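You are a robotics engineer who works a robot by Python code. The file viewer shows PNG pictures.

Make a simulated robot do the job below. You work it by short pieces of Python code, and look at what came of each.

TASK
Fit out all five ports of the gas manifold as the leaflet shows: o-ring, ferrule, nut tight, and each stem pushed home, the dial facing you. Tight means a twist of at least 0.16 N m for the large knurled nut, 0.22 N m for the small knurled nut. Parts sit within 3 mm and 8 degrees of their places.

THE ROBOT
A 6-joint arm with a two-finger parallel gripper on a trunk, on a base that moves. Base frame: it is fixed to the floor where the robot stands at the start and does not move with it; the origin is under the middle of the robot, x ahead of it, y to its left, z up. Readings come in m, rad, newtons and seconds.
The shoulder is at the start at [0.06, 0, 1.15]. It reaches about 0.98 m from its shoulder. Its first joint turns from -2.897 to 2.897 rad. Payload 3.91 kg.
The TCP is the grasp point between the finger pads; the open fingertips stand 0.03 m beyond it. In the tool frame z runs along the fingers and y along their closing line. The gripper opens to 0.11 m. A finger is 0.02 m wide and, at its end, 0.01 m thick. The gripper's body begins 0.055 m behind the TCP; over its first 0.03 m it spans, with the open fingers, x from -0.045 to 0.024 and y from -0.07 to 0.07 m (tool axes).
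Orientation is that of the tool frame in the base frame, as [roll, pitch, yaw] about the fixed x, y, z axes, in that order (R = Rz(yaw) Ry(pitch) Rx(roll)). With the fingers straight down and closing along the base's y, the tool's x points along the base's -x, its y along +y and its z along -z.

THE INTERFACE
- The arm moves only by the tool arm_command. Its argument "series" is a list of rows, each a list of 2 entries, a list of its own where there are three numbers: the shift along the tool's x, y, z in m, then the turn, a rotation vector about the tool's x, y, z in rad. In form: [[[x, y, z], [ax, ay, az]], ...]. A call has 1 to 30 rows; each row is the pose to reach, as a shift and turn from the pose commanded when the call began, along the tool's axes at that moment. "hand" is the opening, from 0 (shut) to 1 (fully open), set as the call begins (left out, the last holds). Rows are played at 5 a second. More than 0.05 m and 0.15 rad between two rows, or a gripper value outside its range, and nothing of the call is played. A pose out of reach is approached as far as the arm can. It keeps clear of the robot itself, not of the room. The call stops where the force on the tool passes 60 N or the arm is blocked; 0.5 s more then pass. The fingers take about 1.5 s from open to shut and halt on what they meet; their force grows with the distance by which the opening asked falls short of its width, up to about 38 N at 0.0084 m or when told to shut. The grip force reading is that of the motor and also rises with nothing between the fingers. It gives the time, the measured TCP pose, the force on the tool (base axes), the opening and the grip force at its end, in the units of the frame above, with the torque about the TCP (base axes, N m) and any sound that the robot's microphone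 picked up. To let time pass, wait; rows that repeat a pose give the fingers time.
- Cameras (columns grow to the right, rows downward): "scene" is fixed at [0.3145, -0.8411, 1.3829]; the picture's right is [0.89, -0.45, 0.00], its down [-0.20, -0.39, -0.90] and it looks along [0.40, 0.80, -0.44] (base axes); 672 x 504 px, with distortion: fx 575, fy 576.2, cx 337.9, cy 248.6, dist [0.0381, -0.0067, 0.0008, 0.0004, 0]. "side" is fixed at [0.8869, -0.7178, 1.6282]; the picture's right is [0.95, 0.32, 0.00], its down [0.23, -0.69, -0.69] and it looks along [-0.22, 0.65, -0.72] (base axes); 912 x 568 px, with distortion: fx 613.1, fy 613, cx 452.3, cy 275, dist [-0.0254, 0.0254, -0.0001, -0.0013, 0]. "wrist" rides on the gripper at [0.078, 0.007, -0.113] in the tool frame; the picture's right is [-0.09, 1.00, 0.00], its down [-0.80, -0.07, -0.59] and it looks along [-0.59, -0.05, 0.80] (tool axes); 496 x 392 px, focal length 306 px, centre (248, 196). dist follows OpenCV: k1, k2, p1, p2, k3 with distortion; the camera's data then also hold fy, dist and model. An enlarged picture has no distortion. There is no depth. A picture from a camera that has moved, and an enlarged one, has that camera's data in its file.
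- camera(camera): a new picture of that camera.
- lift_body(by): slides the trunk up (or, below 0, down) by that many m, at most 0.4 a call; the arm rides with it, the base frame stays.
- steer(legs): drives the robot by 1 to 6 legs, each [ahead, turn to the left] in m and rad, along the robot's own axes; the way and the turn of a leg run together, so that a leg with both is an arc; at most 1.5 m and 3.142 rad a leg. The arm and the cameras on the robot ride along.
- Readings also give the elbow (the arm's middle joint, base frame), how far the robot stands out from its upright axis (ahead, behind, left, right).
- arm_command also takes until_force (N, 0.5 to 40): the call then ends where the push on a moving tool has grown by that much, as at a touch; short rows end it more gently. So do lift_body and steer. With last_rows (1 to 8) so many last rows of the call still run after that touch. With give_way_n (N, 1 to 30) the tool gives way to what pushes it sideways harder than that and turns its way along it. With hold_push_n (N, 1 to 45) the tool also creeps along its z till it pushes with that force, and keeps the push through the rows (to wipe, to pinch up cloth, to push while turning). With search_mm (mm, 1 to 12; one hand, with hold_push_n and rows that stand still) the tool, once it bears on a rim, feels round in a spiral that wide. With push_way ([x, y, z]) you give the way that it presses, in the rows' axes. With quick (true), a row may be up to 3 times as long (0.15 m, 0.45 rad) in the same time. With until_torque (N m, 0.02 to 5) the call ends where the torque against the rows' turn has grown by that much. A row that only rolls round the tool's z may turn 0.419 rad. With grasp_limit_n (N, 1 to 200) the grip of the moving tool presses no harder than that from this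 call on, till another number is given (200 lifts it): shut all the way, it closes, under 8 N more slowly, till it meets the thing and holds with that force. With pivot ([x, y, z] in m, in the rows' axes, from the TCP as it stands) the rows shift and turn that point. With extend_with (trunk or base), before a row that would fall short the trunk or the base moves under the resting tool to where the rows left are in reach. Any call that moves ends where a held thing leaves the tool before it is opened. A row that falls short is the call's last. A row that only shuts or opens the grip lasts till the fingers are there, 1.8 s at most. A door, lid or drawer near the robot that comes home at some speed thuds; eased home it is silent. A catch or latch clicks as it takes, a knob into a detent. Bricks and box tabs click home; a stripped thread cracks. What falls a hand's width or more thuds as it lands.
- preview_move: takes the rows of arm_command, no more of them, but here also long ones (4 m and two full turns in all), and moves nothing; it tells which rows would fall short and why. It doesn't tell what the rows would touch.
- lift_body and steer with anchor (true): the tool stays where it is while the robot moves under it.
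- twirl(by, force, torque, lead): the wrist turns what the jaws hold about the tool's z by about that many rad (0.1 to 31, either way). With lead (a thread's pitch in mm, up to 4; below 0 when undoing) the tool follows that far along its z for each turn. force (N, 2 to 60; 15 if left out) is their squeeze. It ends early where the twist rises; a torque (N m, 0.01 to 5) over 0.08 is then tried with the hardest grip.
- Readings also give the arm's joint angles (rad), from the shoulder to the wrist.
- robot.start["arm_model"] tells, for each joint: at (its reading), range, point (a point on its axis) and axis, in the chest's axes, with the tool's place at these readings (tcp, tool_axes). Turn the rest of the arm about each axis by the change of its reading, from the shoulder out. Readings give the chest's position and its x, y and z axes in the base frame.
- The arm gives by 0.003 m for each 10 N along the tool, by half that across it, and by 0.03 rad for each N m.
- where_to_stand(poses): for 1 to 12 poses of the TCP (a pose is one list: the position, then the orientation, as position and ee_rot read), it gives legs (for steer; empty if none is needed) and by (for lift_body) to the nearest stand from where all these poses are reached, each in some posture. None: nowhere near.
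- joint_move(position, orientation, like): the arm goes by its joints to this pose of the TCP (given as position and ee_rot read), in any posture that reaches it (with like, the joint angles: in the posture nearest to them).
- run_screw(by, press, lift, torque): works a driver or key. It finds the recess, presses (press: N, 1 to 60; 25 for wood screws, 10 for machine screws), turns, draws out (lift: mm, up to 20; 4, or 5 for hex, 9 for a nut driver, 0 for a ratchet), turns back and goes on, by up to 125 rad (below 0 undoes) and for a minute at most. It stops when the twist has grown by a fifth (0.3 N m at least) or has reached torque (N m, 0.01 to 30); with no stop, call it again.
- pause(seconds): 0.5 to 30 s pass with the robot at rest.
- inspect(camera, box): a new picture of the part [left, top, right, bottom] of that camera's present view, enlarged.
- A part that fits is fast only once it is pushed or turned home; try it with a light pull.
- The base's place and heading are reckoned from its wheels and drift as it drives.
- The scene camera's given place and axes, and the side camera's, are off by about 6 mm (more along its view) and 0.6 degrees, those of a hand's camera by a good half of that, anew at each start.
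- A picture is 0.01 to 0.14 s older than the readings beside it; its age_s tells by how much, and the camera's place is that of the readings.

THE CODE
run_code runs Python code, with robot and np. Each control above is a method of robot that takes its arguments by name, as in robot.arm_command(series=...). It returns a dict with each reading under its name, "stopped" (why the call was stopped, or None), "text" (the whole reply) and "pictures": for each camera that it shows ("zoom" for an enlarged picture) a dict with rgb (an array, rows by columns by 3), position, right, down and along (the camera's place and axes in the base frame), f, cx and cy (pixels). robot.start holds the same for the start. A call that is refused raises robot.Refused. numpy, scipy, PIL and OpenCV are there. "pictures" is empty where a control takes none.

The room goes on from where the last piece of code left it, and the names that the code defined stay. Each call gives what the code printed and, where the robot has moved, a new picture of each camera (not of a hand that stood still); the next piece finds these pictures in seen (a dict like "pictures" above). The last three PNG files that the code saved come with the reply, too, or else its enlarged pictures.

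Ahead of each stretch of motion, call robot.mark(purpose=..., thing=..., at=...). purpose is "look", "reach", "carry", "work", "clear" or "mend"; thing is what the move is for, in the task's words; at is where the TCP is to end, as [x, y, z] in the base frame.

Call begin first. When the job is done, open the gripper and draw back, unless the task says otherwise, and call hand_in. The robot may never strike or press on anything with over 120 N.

Request:
begin()

```text
The code runs in /workdir/runs/start0.
clock: 0.0
position: [0.4064, -0.246, 1.1339]
ee_rot: [3.141, 0.0, -3.141]
wrist_force: [-0.4, -0.3, 0.2]
ft_torque: [0.02, 0.02, 0.02]
finger_gap: 0.1098
gripper_force: 0.0
joint angles: [0.616, 0.182, 0.0, 2.047, 0.0, 0.913, -0.616]
elbow: [0.15, -0.0639, 1.5389]
trunk travel left (down, up): [-0.575, 0.035]
robot x, y, heading: [0.0011, -0.0005, 0.0]
stands out: [0.466, 0.26, 0.263, 0.316]
chest position: [-0.0006, 0.0004, 1.1495]
chest axes: [[1.0, 0.0001, -0.0001], [-0.0001, 1.0, 0.0], [0.0001, 0.0, 1.0]]
at 0 s; pictures: scene, wrist, side
```

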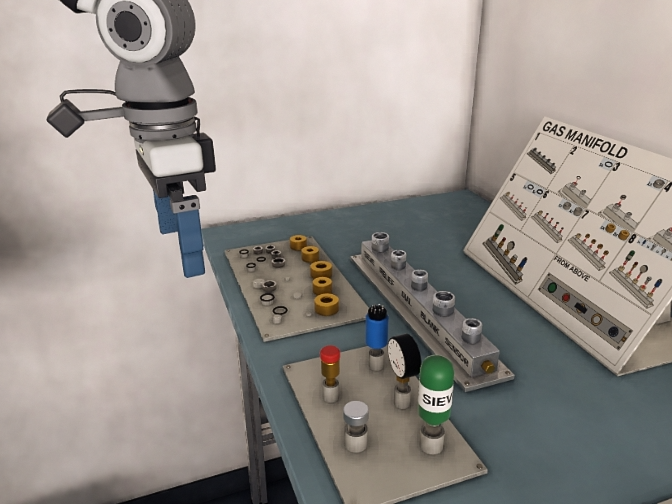

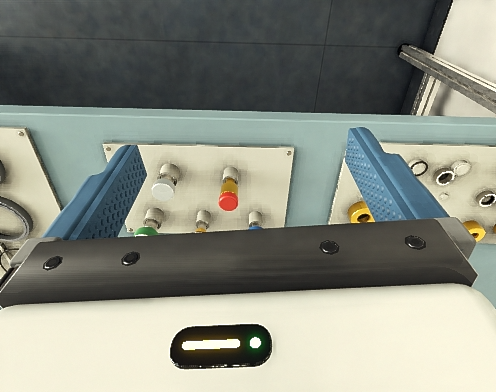

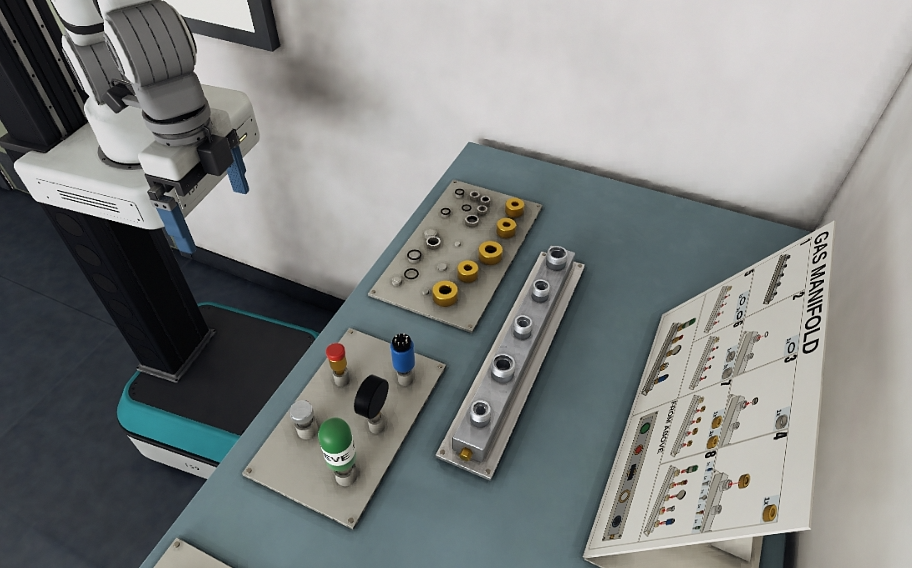

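```python
import json
print({k:(v if k!='pictures' else None) for k,v in robot.start.items()})
from PIL import Image
def zoom(cam,box,name):
    r=robot.inspect(camera=cam,box=box)
    p=r['pictures']['zoom']
    Image.fromarray(p['rgb']).save(name)
    print(name,p['rgb'].shape,{k:v for k,v in p.items() if k!='rgb'})
    return p
z1=zoom('scene',[460,105,672,380],'a.png')
z2=zoom('side',[575,215,845,568],'b.png')
```

```text
{'stopped': None, 'text': 'clock: 0.0\nposition: [0.4064, -0.246, 1.1339]\nee_rot: [3.141, 0.0, -3.141]\nwrist_force: [-0.4, -0.3, 0.2]\nft_torque: [0.02, 0.02, 0.02]\nfinger_gap: 0.1098\ngripper_force: 0.0\njoint angles: [0.616, 0.182, 0.0, 2.047, 0.0, 0.913, -0.616]\nelbow: [0.15, -0.0639, 1.5389]\ntrunk travel left (down, up): [-0.575, 0.035]\nrobot x, y, heading: [0.0011, -0.0005, 0.0]\nstands out: [0.466, 0.26, 0.263, 0.316]\nchest position: [-0.0006, 0.0004, 1.1495]\nchest axes: [[1.0, 0.0001, -0.0001], [-0.0001, 1.0, 0.0], [0.0001, 0.0, 1.0]]', 'clock': 0.0, 'position': [0.4064, -0.246, 1.1339], 'ee_rot': [3.141, 0.0, -3.141], 'wrist_force': [-0.4, -0.3, 0.2], 'ft_torque': [0.02, 0.02, 0.02], 'finger_gap': 0.1098, 'gripper_force': 0.0, 'joint angles': [0.616, 0.182, 0.0, 2.047, 0.0, 0.913, -0.616], 'elbow': [0.15, -0.0639, 1.5389], 'trunk travel left (down, up)': [-0.575, 0.035], 'robot x, y, heading': [0.0011, -0.0005, 0.0], 'stands out': [0.466, 0.26, 0.263, 0.316], 'chest position': [-0.0006, 0.0004, 1.1495], 'chest axes': [[1.0, 0.0001, -0.0001], [-0.0001, 1.0, 0.0], [0.0001, 0.0, 1.0]], 'pictures': None, 'arm_model': {'at': [0.61558, 0.18204, 0.0, 2.04675, -0.00017, 0.91281, -0.61575], 'range': [[-2.86234, 2.86234], [-1.46608, 2.05949], [0.0, 0.0], [0.03491, 2.56563], [-2.86234, 2.86234], [-2.00713, 2.00713], [-3.00197, 3.00197]], 'point':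 [[0.0599, 0.0, -0.1598], [0.0599, 0.0, 0.0002], [0.0776, -0.0125, 0.1182], [0.1494, -0.0633, 0.3867], [0.2447, -0.1307, 0.3442], [0.4073, -0.2457, 0.1904], [0.4073, -0.2457, 0.1204]], 'axis': [[0.0001, 0.0, -1.0], [0.5775, 0.8164, 0.0], [0.0, 0.0, 0.0], [0.5775, 0.8164, 0.0], [0.646, -0.4569, -0.6114], [0.5774, 0.8164, 0.0], [0.0, -0.0001, -1.0]], 'slides': [False, False, False, False, False, False, False], 'tcp': [0.4073, -0.2457, -0.0146], 'tool_axes': [[-1.0, -0.0001, 0.0], [-0.0001, 1.0, -0.0001], [0.0, -0.0001, -1.0]]}}
a.png (506, 672, 3) {'position': array([ 0.3145, -0.8411,  1.3829]), 'right': array([ 0.8936, -0.4488,  0.    ]), 'down': array([-0.1982, -0.3947, -0.8972]), 'along': array([ 0.4027,  0.8017, -0.4417]), 'f': 1063.6, 'cx': 43.3, 'cy': 264.1, 'age_s': 0.105}
b.png (572, 912, 3) {'position': array([ 0.8869, -0.7178,  1.6282]), 'right': array([0.9471, 0.321 , 0.    ]), 'down': array([ 0.2325, -0.6861, -0.6893]), 'along': array([-0.2213,  0.6529, -0.7244]), 'f': 984.8, 'cx': 148.5, 'cy': 97.0, 'age_s': 0.082}
at 0 s; pictures: a.png, b.png
```

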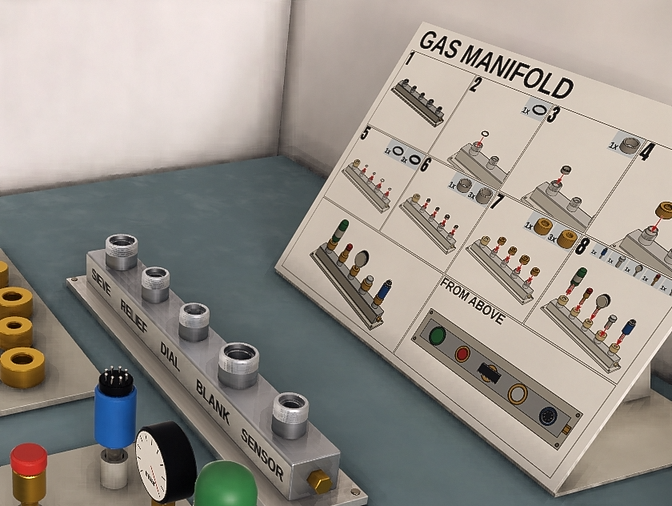

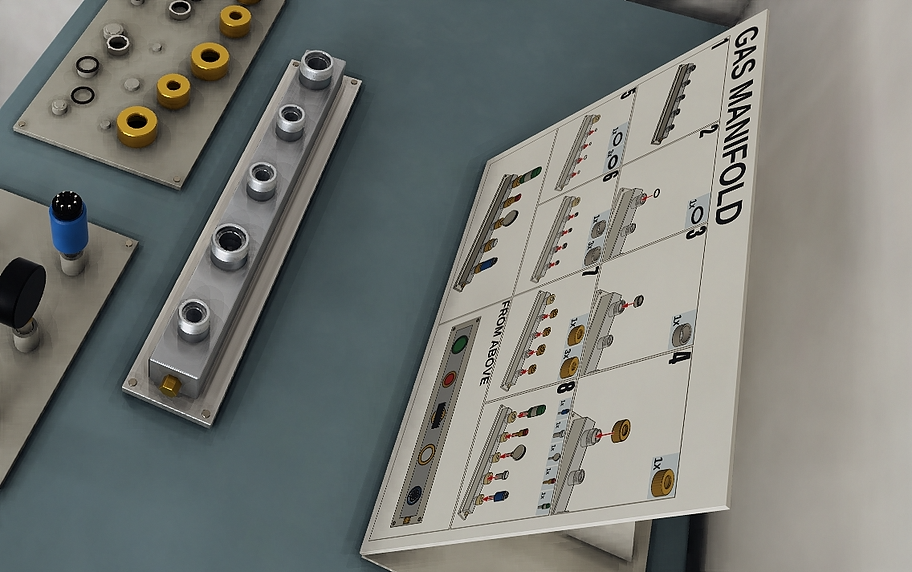

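```python
z1=zoom('scene',[520,125,632,209],'a.png')
z2=zoom('scene',[580,150,672,234],'b.png')
z2=zoom('scene',[490,170,602,254],'c.png')
```

```text
a.png (506, 672, 3) {'position': array([ 0.3145, -0.8411,  1.3829]), 'right': array([ 0.8936, -0.4488,  0.    ]), 'down': array([-0.1982, -0.3947, -0.8972]), 'along': array([ 0.4027,  0.8017, -0.4417]), 'f': 3481.5, 'cx': -1093.9, 'cy': 743.1, 'age_s': 0.105}
b.png (506, 672, 3) {'position': array([ 0.3145, -0.8411,  1.3829]), 'right': array([ 0.8936, -0.4488,  0.    ]), 'down': array([-0.1982, -0.3947, -0.8972]), 'along': array([ 0.4027,  0.8017, -0.4417]), 'f': 3495.1, 'cx': -1393.8, 'cy': 594.1, 'age_s': 0.105}
c.png (506, 672, 3) {'position': array([ 0.3145, -0.8411,  1.3829]), 'right': array([ 0.8936, -0.4488,  0.    ]), 'down': array([-0.1982, -0.3947, -0.8972]), 'along': array([ 0.4027,  0.8017, -0.4417]), 'f': 3478.2, 'cx': -914.7, 'cy': 473.2, 'age_s': 0.105}
at 0 s; pictures: a.png, b.png, c.png
```

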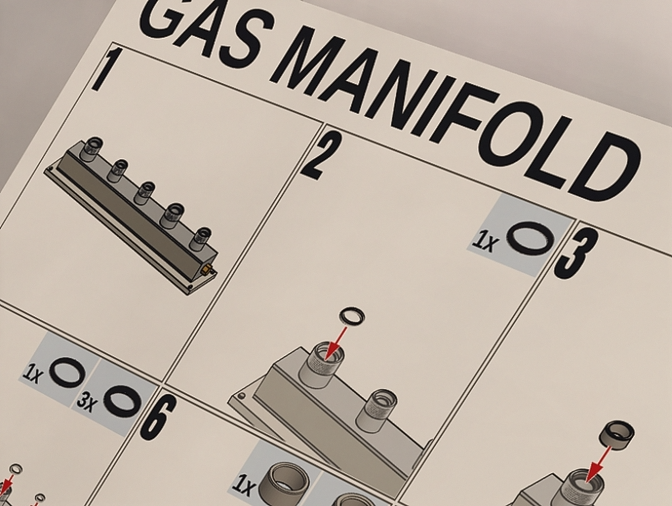

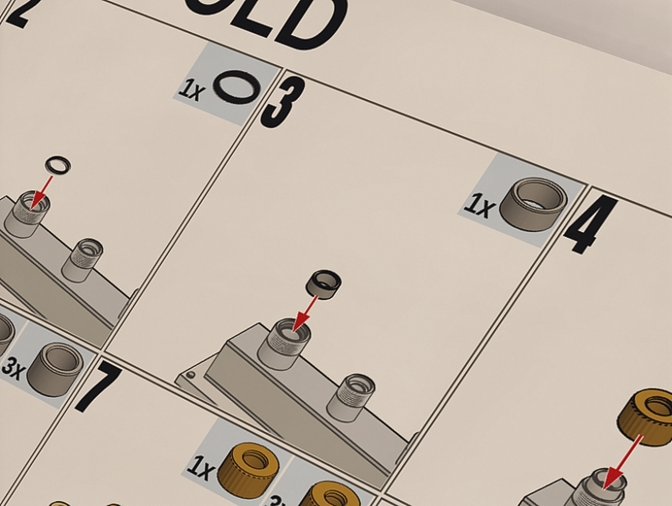

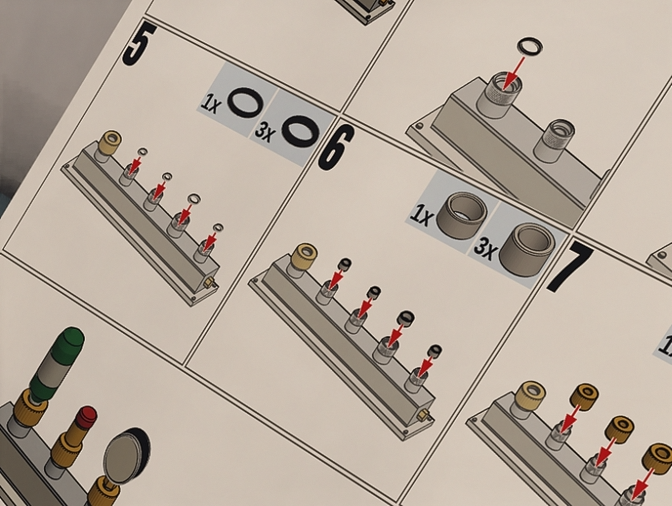

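```python
z1=zoom('scene',[560,205,672,289],'a.png')
z2=zoom('scene',[470,215,582,299],'b.png')
z2=zoom('scene',[530,260,650,350],'c.png')
```

```text
a.png (506, 672, 3) {'position': array([ 0.3145, -0.8411,  1.3829]), 'right': array([ 0.8936, -0.4488,  0.    ]), 'down': array([-0.1982, -0.3947, -0.8972]), 'along': array([ 0.4027,  0.8017, -0.4417]), 'f': 3491.7, 'cx': -1336.2, 'cy': 262.8, 'age_s': 0.105}
b.png (506, 672, 3) {'position': array([ 0.3145, -0.8411,  1.3829]), 'right': array([ 0.8936, -0.4488,  0.    ]), 'down': array([-0.1982, -0.3947, -0.8972]), 'along': array([ 0.4027,  0.8017, -0.4417]), 'f': 3474.8, 'cx': -794.3, 'cy': 202.3, 'age_s': 0.105}
c.png (506, 672, 3) {'position': array([ 0.3145, -0.8411,  1.3829]), 'right': array([ 0.8936, -0.4488,  0.    ]), 'down': array([-0.1982, -0.3947, -0.8972]), 'along': array([ 0.4027,  0.8017, -0.4417]), 'f': 3248.6, 'cx': -1075.5, 'cy': -62.7, 'age_s': 0.105}
at 0 s; pictures: a.png, b.png, c.png
```

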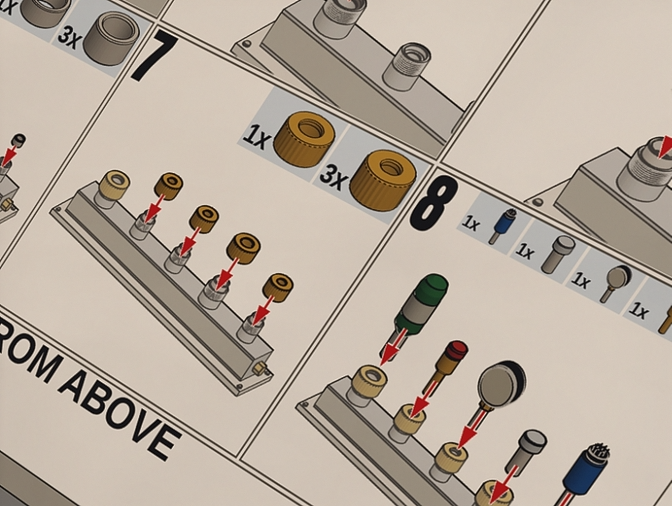

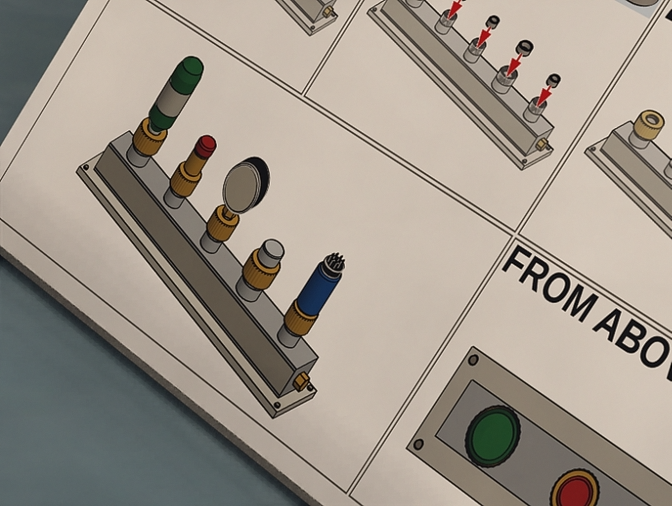

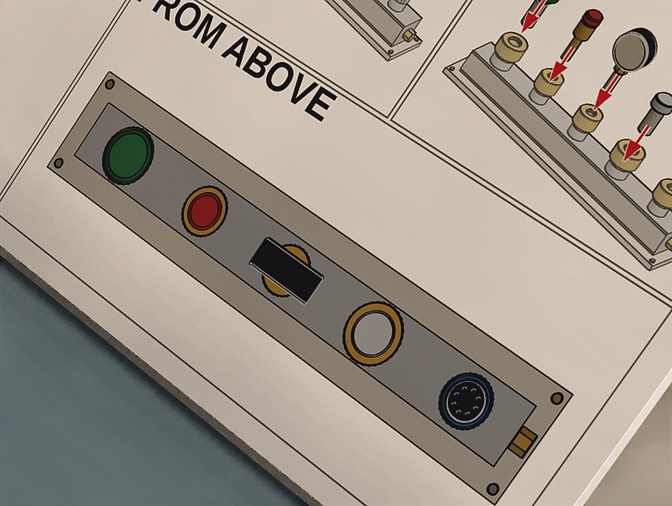

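```python
z1=zoom('side',[400,170,552,265],'a.png')
z2=zoom('side',[365,235,517,330],'b.png')
z2=zoom('scene',[215,225,375,345],'c.png')
```

```text
a.png (572, 912, 3) {'position': array([ 0.8869, -0.7178,  1.6282]), 'right': array([0.9471, 0.321 , 0.    ]), 'down': array([ 0.2325, -0.6861, -0.6893]), 'along': array([-0.2213,  0.6529, -0.7244]), 'f': 3673.9, 'cx': 313.2, 'cy': 630.9, 'age_s': 0.082}
b.png (572, 912, 3) {'position': array([ 0.8869, -0.7178,  1.6282]), 'right': array([0.9471, 0.321 , 0.    ]), 'down': array([ 0.2325, -0.6861, -0.6893]), 'along': array([-0.2213,  0.6529, -0.7244]), 'f': 3675.9, 'cx': 523.7, 'cy': 240.6, 'age_s': 0.082}
c.png (506, 672, 3) {'position': array([ 0.3145, -0.8411,  1.3829]), 'right': array([ 0.8936, -0.4488,  0.    ]), 'down': array([-0.1982, -0.3947, -0.8972]), 'along': array([ 0.4027,  0.8017, -0.4417]), 'f': 2417.9, 'cx': 516.1, 'cy': 100.3, 'age_s': 0.105}
at 0 s; pictures: a.png, b.png, c.png
```

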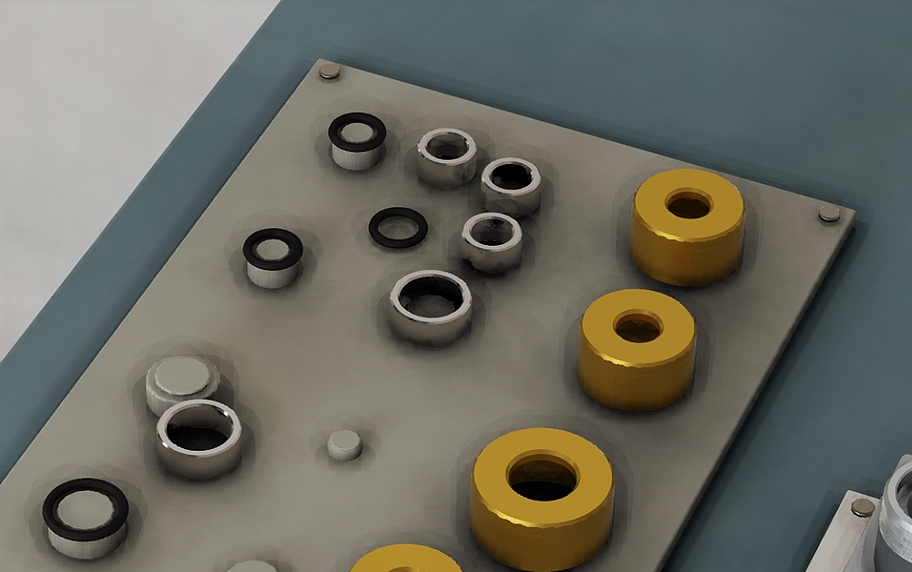

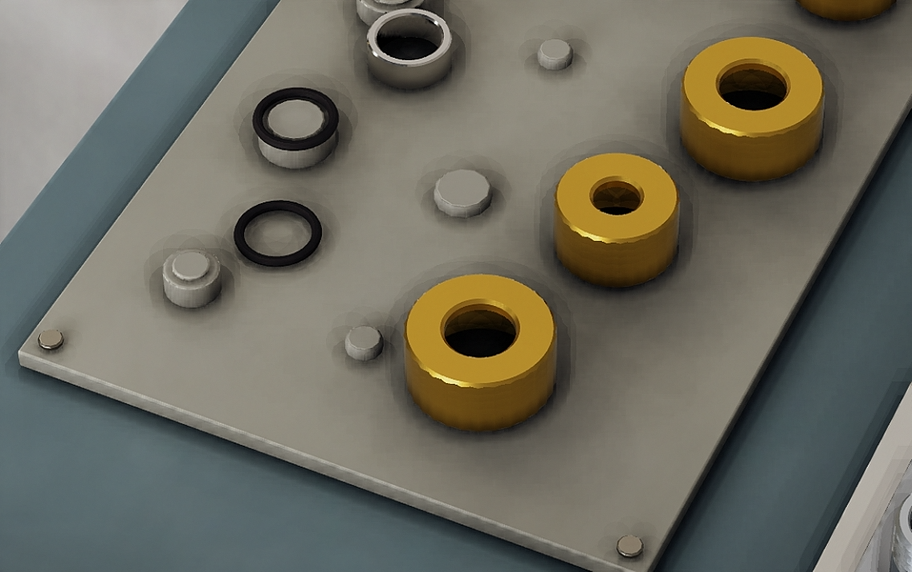

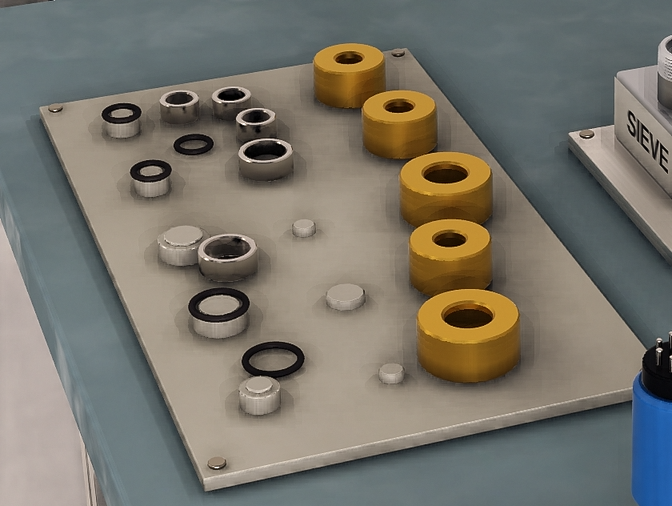

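```python
z1=zoom('side',[470,235,622,330],'a.png')
z2=zoom('side',[430,305,582,400],'b.png')
z2=zoom('side',[410,385,562,480],'c.png')
```

```text
a.png (572, 912, 3) {'position': array([ 0.8869, -0.7178,  1.6282]), 'right': array([0.9471, 0.321 , 0.    ]), 'down': array([ 0.2325, -0.6861, -0.6893]), 'along': array([-0.2213,  0.6529, -0.7244]), 'f': 3665.9, 'cx': -106.2, 'cy': 240.7, 'age_s': 0.082}
b.png (572, 912, 3) {'position': array([ 0.8869, -0.7178,  1.6282]), 'right': array([0.9471, 0.321 , 0.    ]), 'down': array([ 0.2325, -0.6861, -0.6893]), 'along': array([-0.2213,  0.6529, -0.7244]), 'f': 3667.9, 'cx': 133.6, 'cy': -179.0, 'age_s': 0.082}
c.png (572, 912, 3) {'position': array([ 0.8869, -0.7178,  1.6282]), 'right': array([0.9471, 0.321 , 0.    ]), 'down': array([ 0.2325, -0.6861, -0.6893]), 'along': array([-0.2213,  0.6529, -0.7244]), 'f': 3661.3, 'cx': 253.3, 'cy': -657.6, 'age_s': 0.082}
at 0 s; pictures: a.png, b.png, c.png
```

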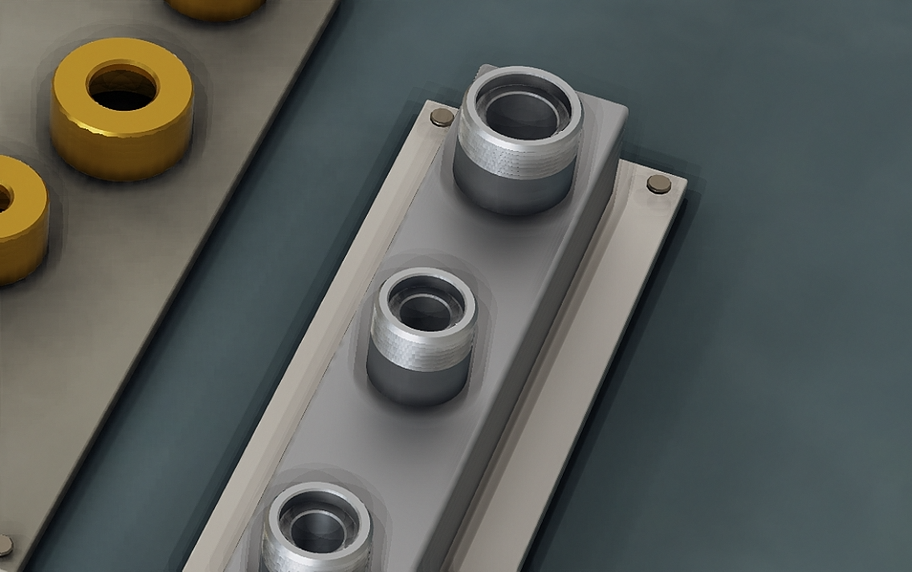

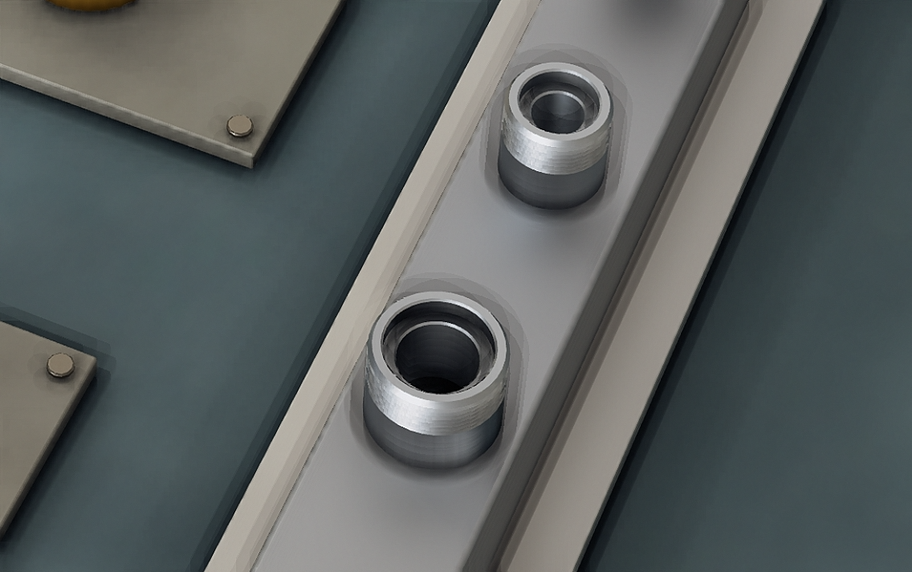

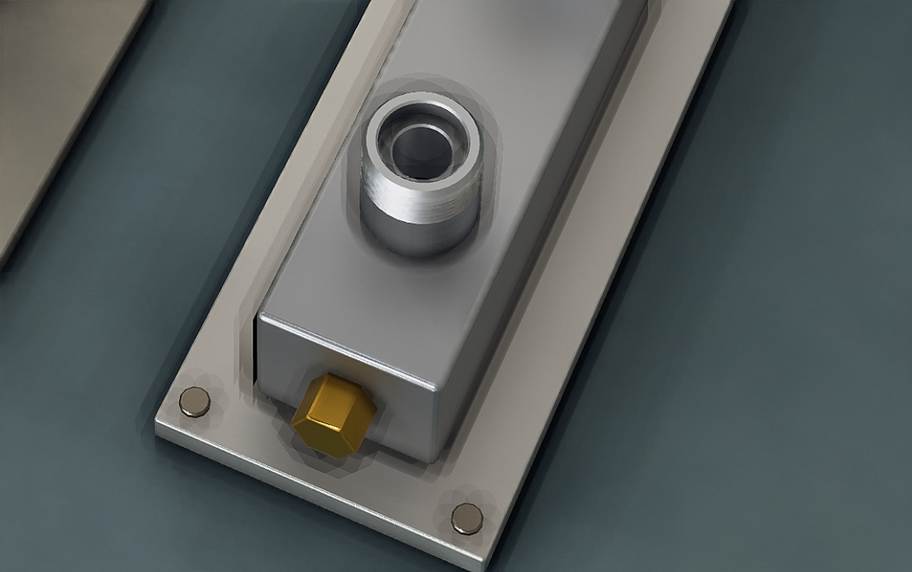

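```python
z1=zoom('scene',[345,222,457,306],'a.png')
z2=zoom('scene',[405,280,525,395],'b.png')
z2=zoom('scene',[290,295,500,470],'c.png')
```

```text
a.png (506, 672, 3) {'position': array([ 0.3145, -0.8411,  1.3829]), 'right': array([ 0.8936, -0.4488,  0.    ]), 'down': array([-0.1982, -0.3947, -0.8972]), 'along': array([ 0.4027,  0.8017, -0.4417]), 'f': 3458.0, 'cx': -42.9, 'cy': 160.5, 'age_s': 0.105}
b.png (506, 672, 3) {'position': array([ 0.3145, -0.8411,  1.3829]), 'right': array([ 0.8936, -0.4488,  0.    ]), 'down': array([-0.1982, -0.3947, -0.8972]), 'along': array([ 0.4027,  0.8017, -0.4417]), 'f': 2541.0, 'cx': -223.3, 'cy': -137.8, 'age_s': 0.105}
c.png (506, 672, 3) {'position': array([ 0.3145, -0.8411,  1.3829]), 'right': array([ 0.8936, -0.4488,  0.    ]), 'down': array([-0.1982, -0.3947, -0.8972]), 'along': array([ 0.4027,  0.8017, -0.4417]), 'f': 1676.6, 'cx': 170.3, 'cy': -134.6, 'age_s': 0.105}
at 0 s; pictures: a.png, b.png, c.png
```

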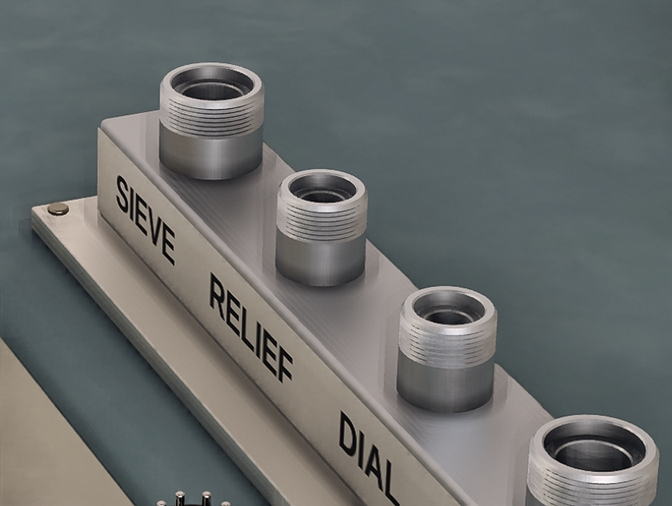

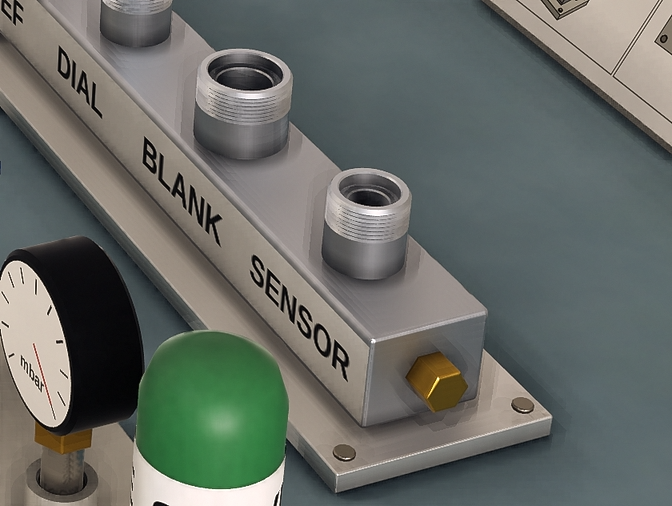

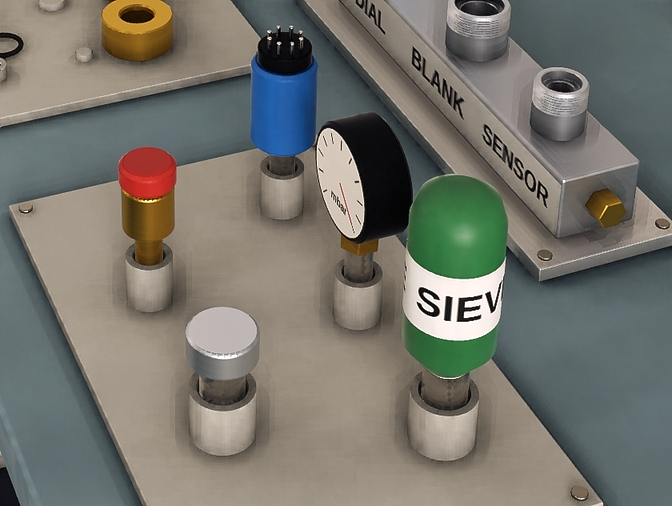

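```python
z1=zoom('side',[235,320,455,530],'a.png')
z2=zoom('wrist',[330,110,496,250],'b.png')
z2=zoom('wrist',[100,130,310,250],'c.png')
```

```text
a.png (572, 912, 3) {'position': array([ 0.8869, -0.7178,  1.6282]), 'right': array([0.9471, 0.321 , 0.    ]), 'down': array([ 0.2325, -0.6861, -0.6893]), 'along': array([-0.2213,  0.6529, -0.7244]), 'f': 1659.5, 'cx': 747.2, 'cy': -122.0, 'age_s': 0.082}
b.png (392, 496, 3) {'position': array([ 0.3288, -0.2394,  1.2468]), 'right': array([8.720e-02, 9.962e-01, 2.000e-04]), 'down': array([ 0.8021, -0.0704,  0.593 ]), 'along': array([ 0.5908, -0.0515, -0.8052]), 'f': 855.9, 'cx': -198.4, 'cy': 240.8, 'age_s': 0.043}
c.png (392, 496, 3) {'position': array([ 0.3288, -0.2394,  1.2468]), 'right': array([8.720e-02, 9.962e-01, 2.000e-04]), 'down': array([ 0.8021, -0.0704,  0.593 ]), 'along': array([ 0.5908, -0.0515, -0.8052]), 'f': 722.0, 'cx': 349.6, 'cy': 210.2, 'age_s': 0.043}
at 0 s; pictures: a.png, b.png, c.png
```

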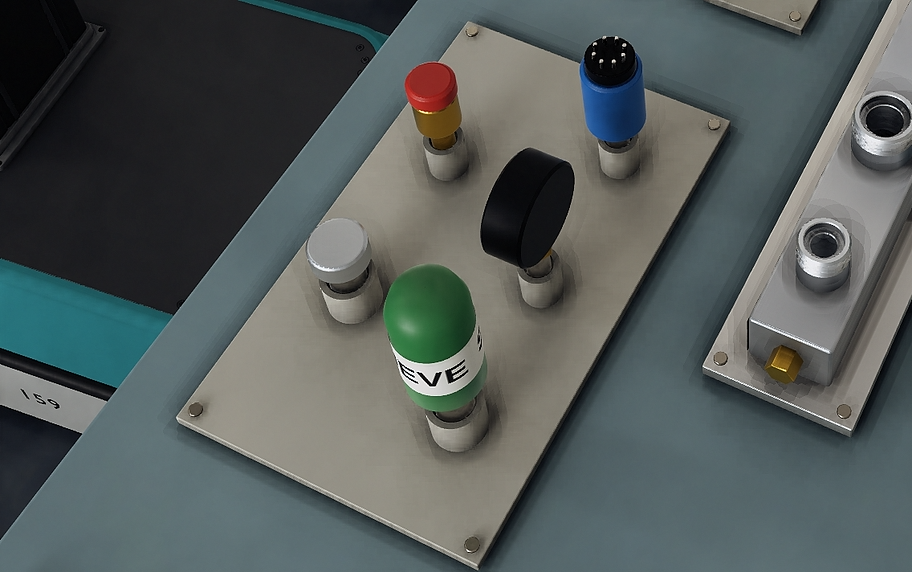

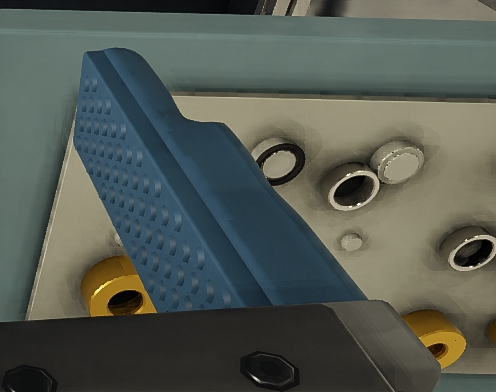

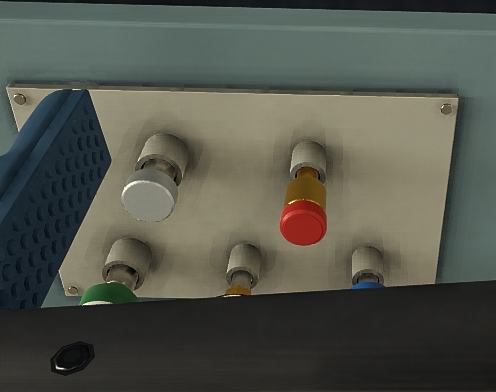

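```python
import numpy as np, cv2
from scipy.spatial.transform import Rotation as Rot
from scipy.optimize import least_squares
np.set_printoptions(precision=4,suppress=True,linewidth=160)
P0=robot.start['pictures']
for k in P0: print(k,{a:b for a,b in P0[k].items() if a!='rgb'})
def ray(cam,f,cx,cy,u,v):
    c=P0[cam]; d=np.array(c['right'])*(u-cx)/f+np.array(c['down'])*(v-cy)/f+np.array(c['along'])
    return np.array(c['position']),d/np.linalg.norm(d)
def tri(rs):
    A=np.zeros((3,3));b=np.zeros(3)
    for o,d in rs:
        M=np.eye(3)-np.outer(d,d);A+=M;b+=M@o
    p=np.linalg.solve(A,b)
    return p,[np.linalg.norm((np.eye(3)-np.outer(d,d))@(p-o)) for o,d in rs]
sA=('side',3673.9,313.2,630.9); sB=('side',3675.9,523.7,240.6); cT=('scene',2417.9,516.1,100.3)
sM1=('side',3665.9,-106.2,240.7); sM2=('side',3667.9,133.6,-179.0); sM3=('side',3661.3,253.3,-657.6)
cM1=('scene',3458.0,-42.9,160.5); cM2=('scene',2541.0,-223.3,-137.8); cS=('scene',1676.6,170.3,-134.6); sS=('side',1659.5,747.2,-122.0)
obs={'rTL':[(sA,329,70),(cT,55,106)],'rTR':[(sA,829,212),(cT,399,52)],'rBL':[(sB,51,338),(cT,217,462)],
'os1':[(sA,357,132),(cT,121,113)],'os2':[(sA,273,249),(cT,151,171)],'os3':[(sA,398,227),(cT,193,144)],
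'fs1':[(sA,447,145),(cT,180,98)],'fs2':[(sA,511,174),(cT,231,96)],'fs3':[(sA,492,230),(cT,256,117)],
'fL1':[(sA,431,294),(cT,266,151)],'fL2':[(sA,199,426),(cT,228,248)],'oL1':[(sA,85,509),(cT,219,304)],'oL2':[(sB,278,233),(cT,273,359)],
'ns1':[(sA,689,201),(cT,349,57)],'ns2':[(sA,638,324),(cT,399,105)],'nL1':[(sA,543,474),(cT,447,172)],'ns3':[(sB,617,195),(cT,450,238)],'nL2':[(sB,481,327),(cT,468,314)],
'p1':[(sM1,523,106),(cM1,212,82)],'p2':[(sM1,426,301),(cM1,322,187)],'p3':[(sM2,559,100),(cM1,448,307)],'p4':[(sM2,439,343),(cM2,245,70)],'p5':[(sM3,423,137),(cM2,369,188)],
'mTL':[(sM1,442,116),(cM1,58,207)],'mBL':[(sM3,194,400),(cM2,343,452)],'mBR':[(sM3,467,518),(cM2,522,404)],
'sTL':[(sS,472,29),(cS,26,207)],'sBR':[(sS,472,544),(cS,580,492)],
'relief':[(sS,431,80),(cS,147,162)],'blank':[(sS,338,245),(cS,222,329)],'sensor':[(sS,609,57),(cS,283,42)],
}
X={}
for k,o in obs.items():
    p,e=tri([ray(*c,u,v) for c,u,v in o]);X[k]=p;print(k,p,np.round(np.array(e)*1000,1))
```

```text
scene {'position': array([ 0.3145, -0.8411,  1.3829]), 'right': array([ 0.8936, -0.4488,  0.    ]), 'down': array([-0.1982, -0.3947, -0.8972]), 'along': array([ 0.4027,  0.8017, -0.4417]), 'f': 575.0, 'cx': 337.9, 'cy': 248.6, 'fy': 576.2, 'dist': array([ 0.0381, -0.0067,  0.0008,  0.0004,  0.    ]), 'model': 'radial', 'age_s': 0.105}
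wrist {'position': array([ 0.3288, -0.2394,  1.2468]), 'right': array([0.0872, 0.9962, 0.0002]), 'down': array([ 0.8021, -0.0704,  0.593 ]), 'along': array([ 0.5908, -0.0515, -0.8052]), 'f': 305.7, 'cx': 248.0, 'cy': 196.0, 'age_s': 0.043}
side {'position': array([ 0.8869, -0.7178,  1.6282]), 'right': array([0.9471, 0.321 , 0.    ]), 'down': array([ 0.2325, -0.6861, -0.6893]), 'along': array([-0.2213,  0.6529, -0.7244]), 'f': 613.1, 'cx': 452.3, 'cy': 275.0, 'fy': 613.0, 'dist': array([-0.0254,  0.0254, -0.0001, -0.0013,  0.    ]), 'model': 'radial', 'age_s': 0.082}
rTL [0.5828 0.2013 0.8691] [8. 8.]
rTR [0.7564 0.1821 0.8697] [8.3 8.3]
rBL [ 0.5477 -0.1198  0.87  ] [6.7 6.7]
os1 [0.6046 0.1645 0.8767] [7.9 7.9]
os2 [0.5979 0.1012 0.8769] [7.7 7.7]
os3 [0.6287 0.1326 0.8691] [7.7 7.7]
fs1 [0.6345 0.1659 0.8777] [8.2 8.2]
fs2 [0.6578 0.1594 0.8766] [8.4 8.4]
fs3 [0.6599 0.1311 0.8771] [8. 8.]
fL1 [0.6511 0.0957 0.8776] [8. 8.]
fL2 [0.6036 0.0177 0.8778] [7.6 7.6]
oL1 [ 0.5839 -0.0252  0.878 ] [7. 7.]
oL2 [ 0.5925 -0.0624  0.87  ] [6.9 6.9]
ns1 [0.717  0.1523 0.8875] [8. 8.]
ns2 [0.7169 0.0922 0.8876] [7.6 7.6]
nL1 [0.708  0.0205 0.888 ] [7.4 7.4]
ns3 [ 0.684  -0.0339  0.8878] [7. 7.]
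nL2 [ 0.6641 -0.093   0.8878] [6.7 6.7]
p1 [0.823  0.0033 0.9322] [6.7 6.7]
p2 [ 0.8143 -0.0751  0.9323] [6.5 6.5]
p3 [ 0.8058 -0.1537  0.9323] [6.2 6.2]
p4 [ 0.7972 -0.2326  0.9331] [5.9 5.9]
p5 [ 0.7884 -0.3113  0.9332] [5.6 5.6]
mTL [0.796  0.0538 0.8721] [7.3 7.3]
mBL [ 0.7507 -0.3559  0.8731] [5.4 5.4]
mBR [ 0.816  -0.363   0.8734] [5.2 5.2]
sTL [ 0.5478 -0.2083  0.8709] [6.8 6.8]
sBR [ 0.6737 -0.4777  0.8721] [4.9 4.9]
relief [ 0.5743 -0.2932  0.9436] [5.4 5.4]
blank [ 0.5648 -0.3824  0.9223] [4.3 4.3]
sensor [ 0.6607 -0.2633  0.9634] [4.5 4.5]
at 0 s; pictures: none, as the robot has not moved
```

```python
import pickle, copy
from scipy import ndimage as ndi
def orth(M):
    u,s,vt=np.linalg.svd(M);return u@vt
def camR(p): return orth(np.array([p['right'],p['down'],p['along']]).T)
CAL={'scene':np.zeros(6),'side':np.zeros(6),'wrist':np.zeros(6)}   # shift (camera axes), turn (camera axes)
def campose(p,cal=None):
    c=(cal or CAL)[p['cam']]; R=camR(p)
    return np.array(p['position'])+R@c[:3], R@Rot.from_rotvec(c[3:]).as_matrix()
def proj(p,Xw,cal=None):
    o,R=campose(p,cal); q=(np.atleast_2d(Xw)-o)@R
    return np.c_[p['cx']+p['f']*q[:,0]/q[:,2], p['cy']+p['f']*q[:,1]/q[:,2]]
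def back(p,uv,z,cal=None):
    o,R=campose(p,cal); uv=np.atleast_2d(uv).astype(float)
    d=np.c_[(uv[:,0]-p['cx'])/p['f'],(uv[:,1]-p['cy'])/p['f'],np.ones(len(uv))]@R.T
    return o+d*((z-o[2])/d[:,2])[:,None]
def mk(cam,f,cx,cy):
    return dict(cam=cam,position=P0[cam]['position'],right=P0[cam]['right'],down=P0[cam]['down'],along=P0[cam]['along'],f=f,cx=cx,cy=cy)
wB=('wrist',855.9,-198.4,240.8); wC=('wrist',722.0,349.6,210.2)
obs['sTL'].append((wC,446,108)); obs['sBR'].append((wC,73,290))
obs['sBL']=[(sS,195,409),(wC,20,99)]
obs['relief'].append((wC,304,225)); obs['blank'].append((wC,149,198))
obs['fL2'].append((wB,353,190)); obs['fL1'].append((wB,473,253)); obs['oL1'].append((wB,280,163)); obs['nL2'].append((wB,126,302))
X['sBL']=np.array([.52,-.46,.87])
keys=list(obs)
def res(v):
    cal={'scene':v[:6],'side':v[6:12],'wrist':v[12:18]}
    r=[v[0:3]/.004,v[3:6]/.006,v[6:9]/.004,v[9:12]/.006,v[12:15]/.002,v[15:18]/.0035]
    pts=v[18:].reshape(-1,3); D=dict(zip(keys,pts))
    for k in keys:
        for c,u,w in obs[k]:
            r.append((proj(mk(*c),D[k],cal)[0]-[u,w])/1.2)
    for grp in (['rTL','rTR','rBL','sTL','sBR','sBL'],['p1','p4'],['p2','p3','p5'],['mTL','mBL','mBR']):
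        z=np.array([D[k][2] for k in grp]); r.append((z-z.mean())/.0003)
    return np.concatenate(r)
v0=np.r_[np.zeros(18),np.concatenate([X[k] for k in keys])]
s=least_squares(res,v0,x_scale=0.001)
CAL={'scene':s.x[:6],'side':s.x[6:12],'wrist':s.x[12:18]}
print(CAL,s.cost)
X=dict(zip(keys,s.x[18:].reshape(-1,3)))
for k in keys: print(k,X[k])
SZ={'scene':(672,504),'side':(912,568),'wrist':(496,392)}
LAST={'r':robot.start}
WR={'p':dict(P0['wrist'],cam='wrist')}
def basepic(cam):
    return dict(P0[cam],cam=cam) if cam!='wrist' else WR['p']
def shot(cam,Xw,mag=6):
    b=basepic(cam); uv=proj(b,Xw)[0]
    if cam!='wrist':
        x=(uv[0]-b['cx'])/b['f'];y=(uv[1]-b['cy'])/b['f'];k=b['dist'];r2=x*x+y*y;g=1+k[0]*r2+k[1]*r2*r2
        uv=np.array([b['cx']+b['f']*x*g,b['cy']+b['fy']*y*g])
    W,H=SZ[cam]; w,h=W/mag,H/mag
    l=min(max(uv[0]-w/2,0),W-w); t=min(max(uv[1]-h/2,0),H-h)
    r=robot.inspect(camera=cam,box=[int(round(l)),int(round(t)),int(round(l+w)),int(round(t+h))])
    p=dict(r['pictures']['zoom'],cam=cam)
    return p
import time
t=time.time()
S0={}
for k in keys:
    for cam in ('scene','side'):
        S0[k,cam]=shot(cam,X[k])
print(time.time()-t)
Image.fromarray(S0['p1','side']['rgb']).save('a.png')
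print(robot.where_to_stand(poses=[[.788,-.311,1.10,np.pi,0,np.pi],[.823,0.003,1.10,np.pi,0,np.pi],[.6,.165,.9,np.pi,0,np.pi],[.58,-.03,.9,np.pi,0,np.pi],[.63,-.44,1.05,np.pi,0,np.pi]])['text'])
```

```text
{'scene': array([-0.0052,  0.0057, -0.0017,  0.0067, -0.0047,  0.0059]), 'side': array([ 0.0013,  0.0031,  0.0021, -0.0025,  0.0017,  0.0022]), 'wrist': array([ 0.0005,  0.0022, -0.0009, -0.0021, -0.0008, -0.0043])} 19.628980263808256
rTL [0.5801 0.2154 0.8599]
rTR [0.7559 0.1963 0.86  ]
rBL [ 0.5444 -0.1096  0.8599]
os1 [0.6021 0.1783 0.8673]
os2 [0.5953 0.1143 0.8673]
os3 [0.6266 0.1461 0.8595]
fs1 [0.6324 0.1798 0.8683]
fs2 [0.656  0.1733 0.8673]
fs3 [0.6581 0.1446 0.8677]
fL1 [0.6492 0.1083 0.8683]
fL2 [0.601  0.0296 0.8682]
oL1 [ 0.5811 -0.0133  0.8677]
oL2 [ 0.5898 -0.0513  0.8596]
ns1 [0.716  0.1659 0.8781]
ns2 [0.7159 0.1049 0.878 ]
nL1 [0.7068 0.0324 0.8783]
ns3 [ 0.6825 -0.0227  0.8778]
nL2 [ 0.6624 -0.0825  0.8775]
p1 [0.8234 0.0144 0.9229]
p2 [ 0.8146 -0.0648  0.9227]
p3 [ 0.8058 -0.1446  0.9226]
p4 [ 0.7972 -0.2243  0.923 ]
p5 [ 0.7883 -0.3039  0.9228]
mTL [0.796  0.0662 0.8619]
mBL [ 0.7501 -0.3489  0.8618]
mBR [ 0.8162 -0.3562  0.8618]
sTL [ 0.5445 -0.1993  0.86  ]
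sBR [ 0.6721 -0.472   0.86  ]
relief [ 0.5712 -0.2854  0.9333]
blank [ 0.5615 -0.3754  0.9112]
sensor [ 0.6589 -0.2554  0.9539]
sBL [ 0.5166 -0.4552  0.86  ]
146.3097221851349
legs: [[0.225, 0.0]]
by: 0.0
at 0 s; pictures: scene, wrist, side, a.png
```

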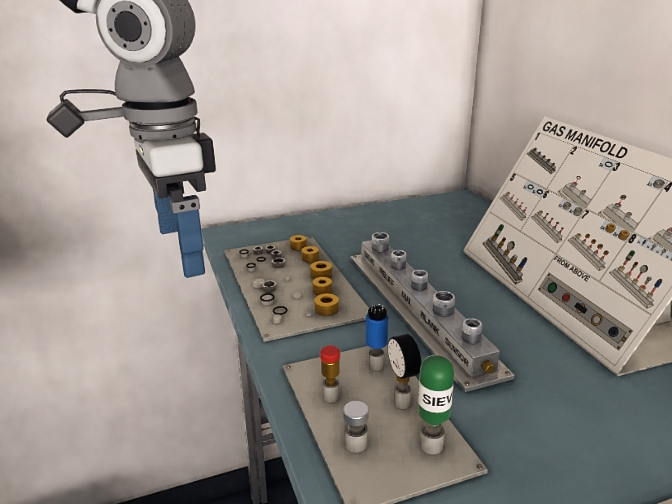

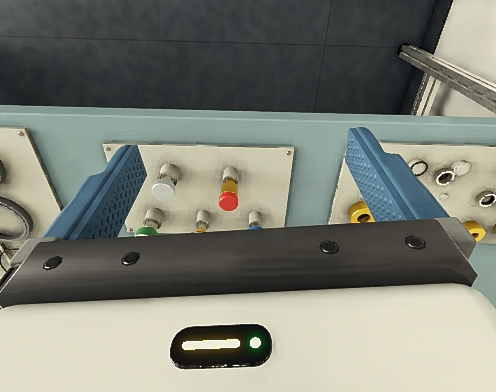

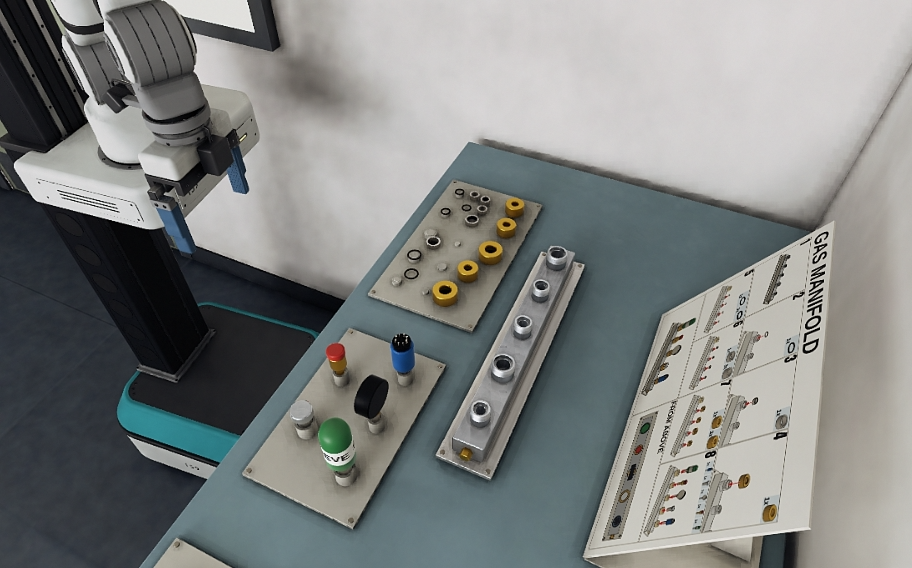

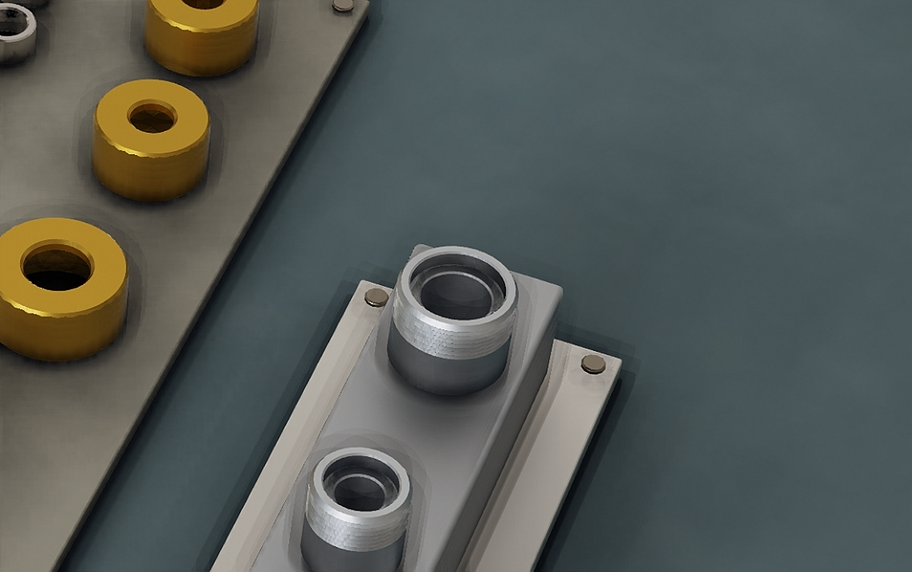

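```python
def rect(p,C,half=0.022,res=0.0001):
    n=int(round(2*half/res))+1; g=np.linspace(-half,half,n)
    xx,yy=np.meshgrid(g,g[::-1])   # picture: right=+x, up=+y
    uv=proj(p,np.c_[C[0]+xx.ravel(),C[1]+yy.ravel(),np.full(n*n,C[2])])
    return cv2.remap(p['rgb'],(uv[:,0]-.5).reshape(n,n).astype('f4'),(uv[:,1]-.5).reshape(n,n).astype('f4'),cv2.INTER_CUBIC)
def tile(ims,nc,name,sc=1):
    h=max(i.shape[0] for i in ims);w=max(i.shape[1] for i in ims);nr=-(-len(ims)//nc)
    T=np.zeros((nr*h,nc*w,3),'u1')
    for k,i in enumerate(ims): T[k//nc*h:k//nc*h+i.shape[0],k%nc*w:k%nc*w+i.shape[1]]=i
    if sc!=1: T=cv2.resize(T,None,fx=sc,fy=sc,interpolation=cv2.INTER_AREA if sc<1 else cv2.INTER_CUBIC)
    Image.fromarray(T).save(name)
def ticks(im,res=0.0001):
    im=im.copy();n=im.shape[0];c=n//2;s=0.001/res
    for k in range(-int(c/s),int(c/s)+1):
        L=5 if k%5==0 else 2; q=int(round(c+k*s))
        cv2.line(im,(q,c-L),(q,c+L),(255,0,0),1); cv2.line(im,(c-L,q),(c+L,q),(255,0,0),1)
    return im
tile([ticks(rect(S0[k,'side'],X[k])) for k in ['p1','p2','nL1','ns2']],2,'a.png')
tile([ticks(rect(S0[k,'side'],X[k],.016,.00008),.00008) for k in ['oL2','os3','fL1','fs3','oL1','os2']],3,'b.png')
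```

```text
at 0 s; pictures: a.png, b.png
```

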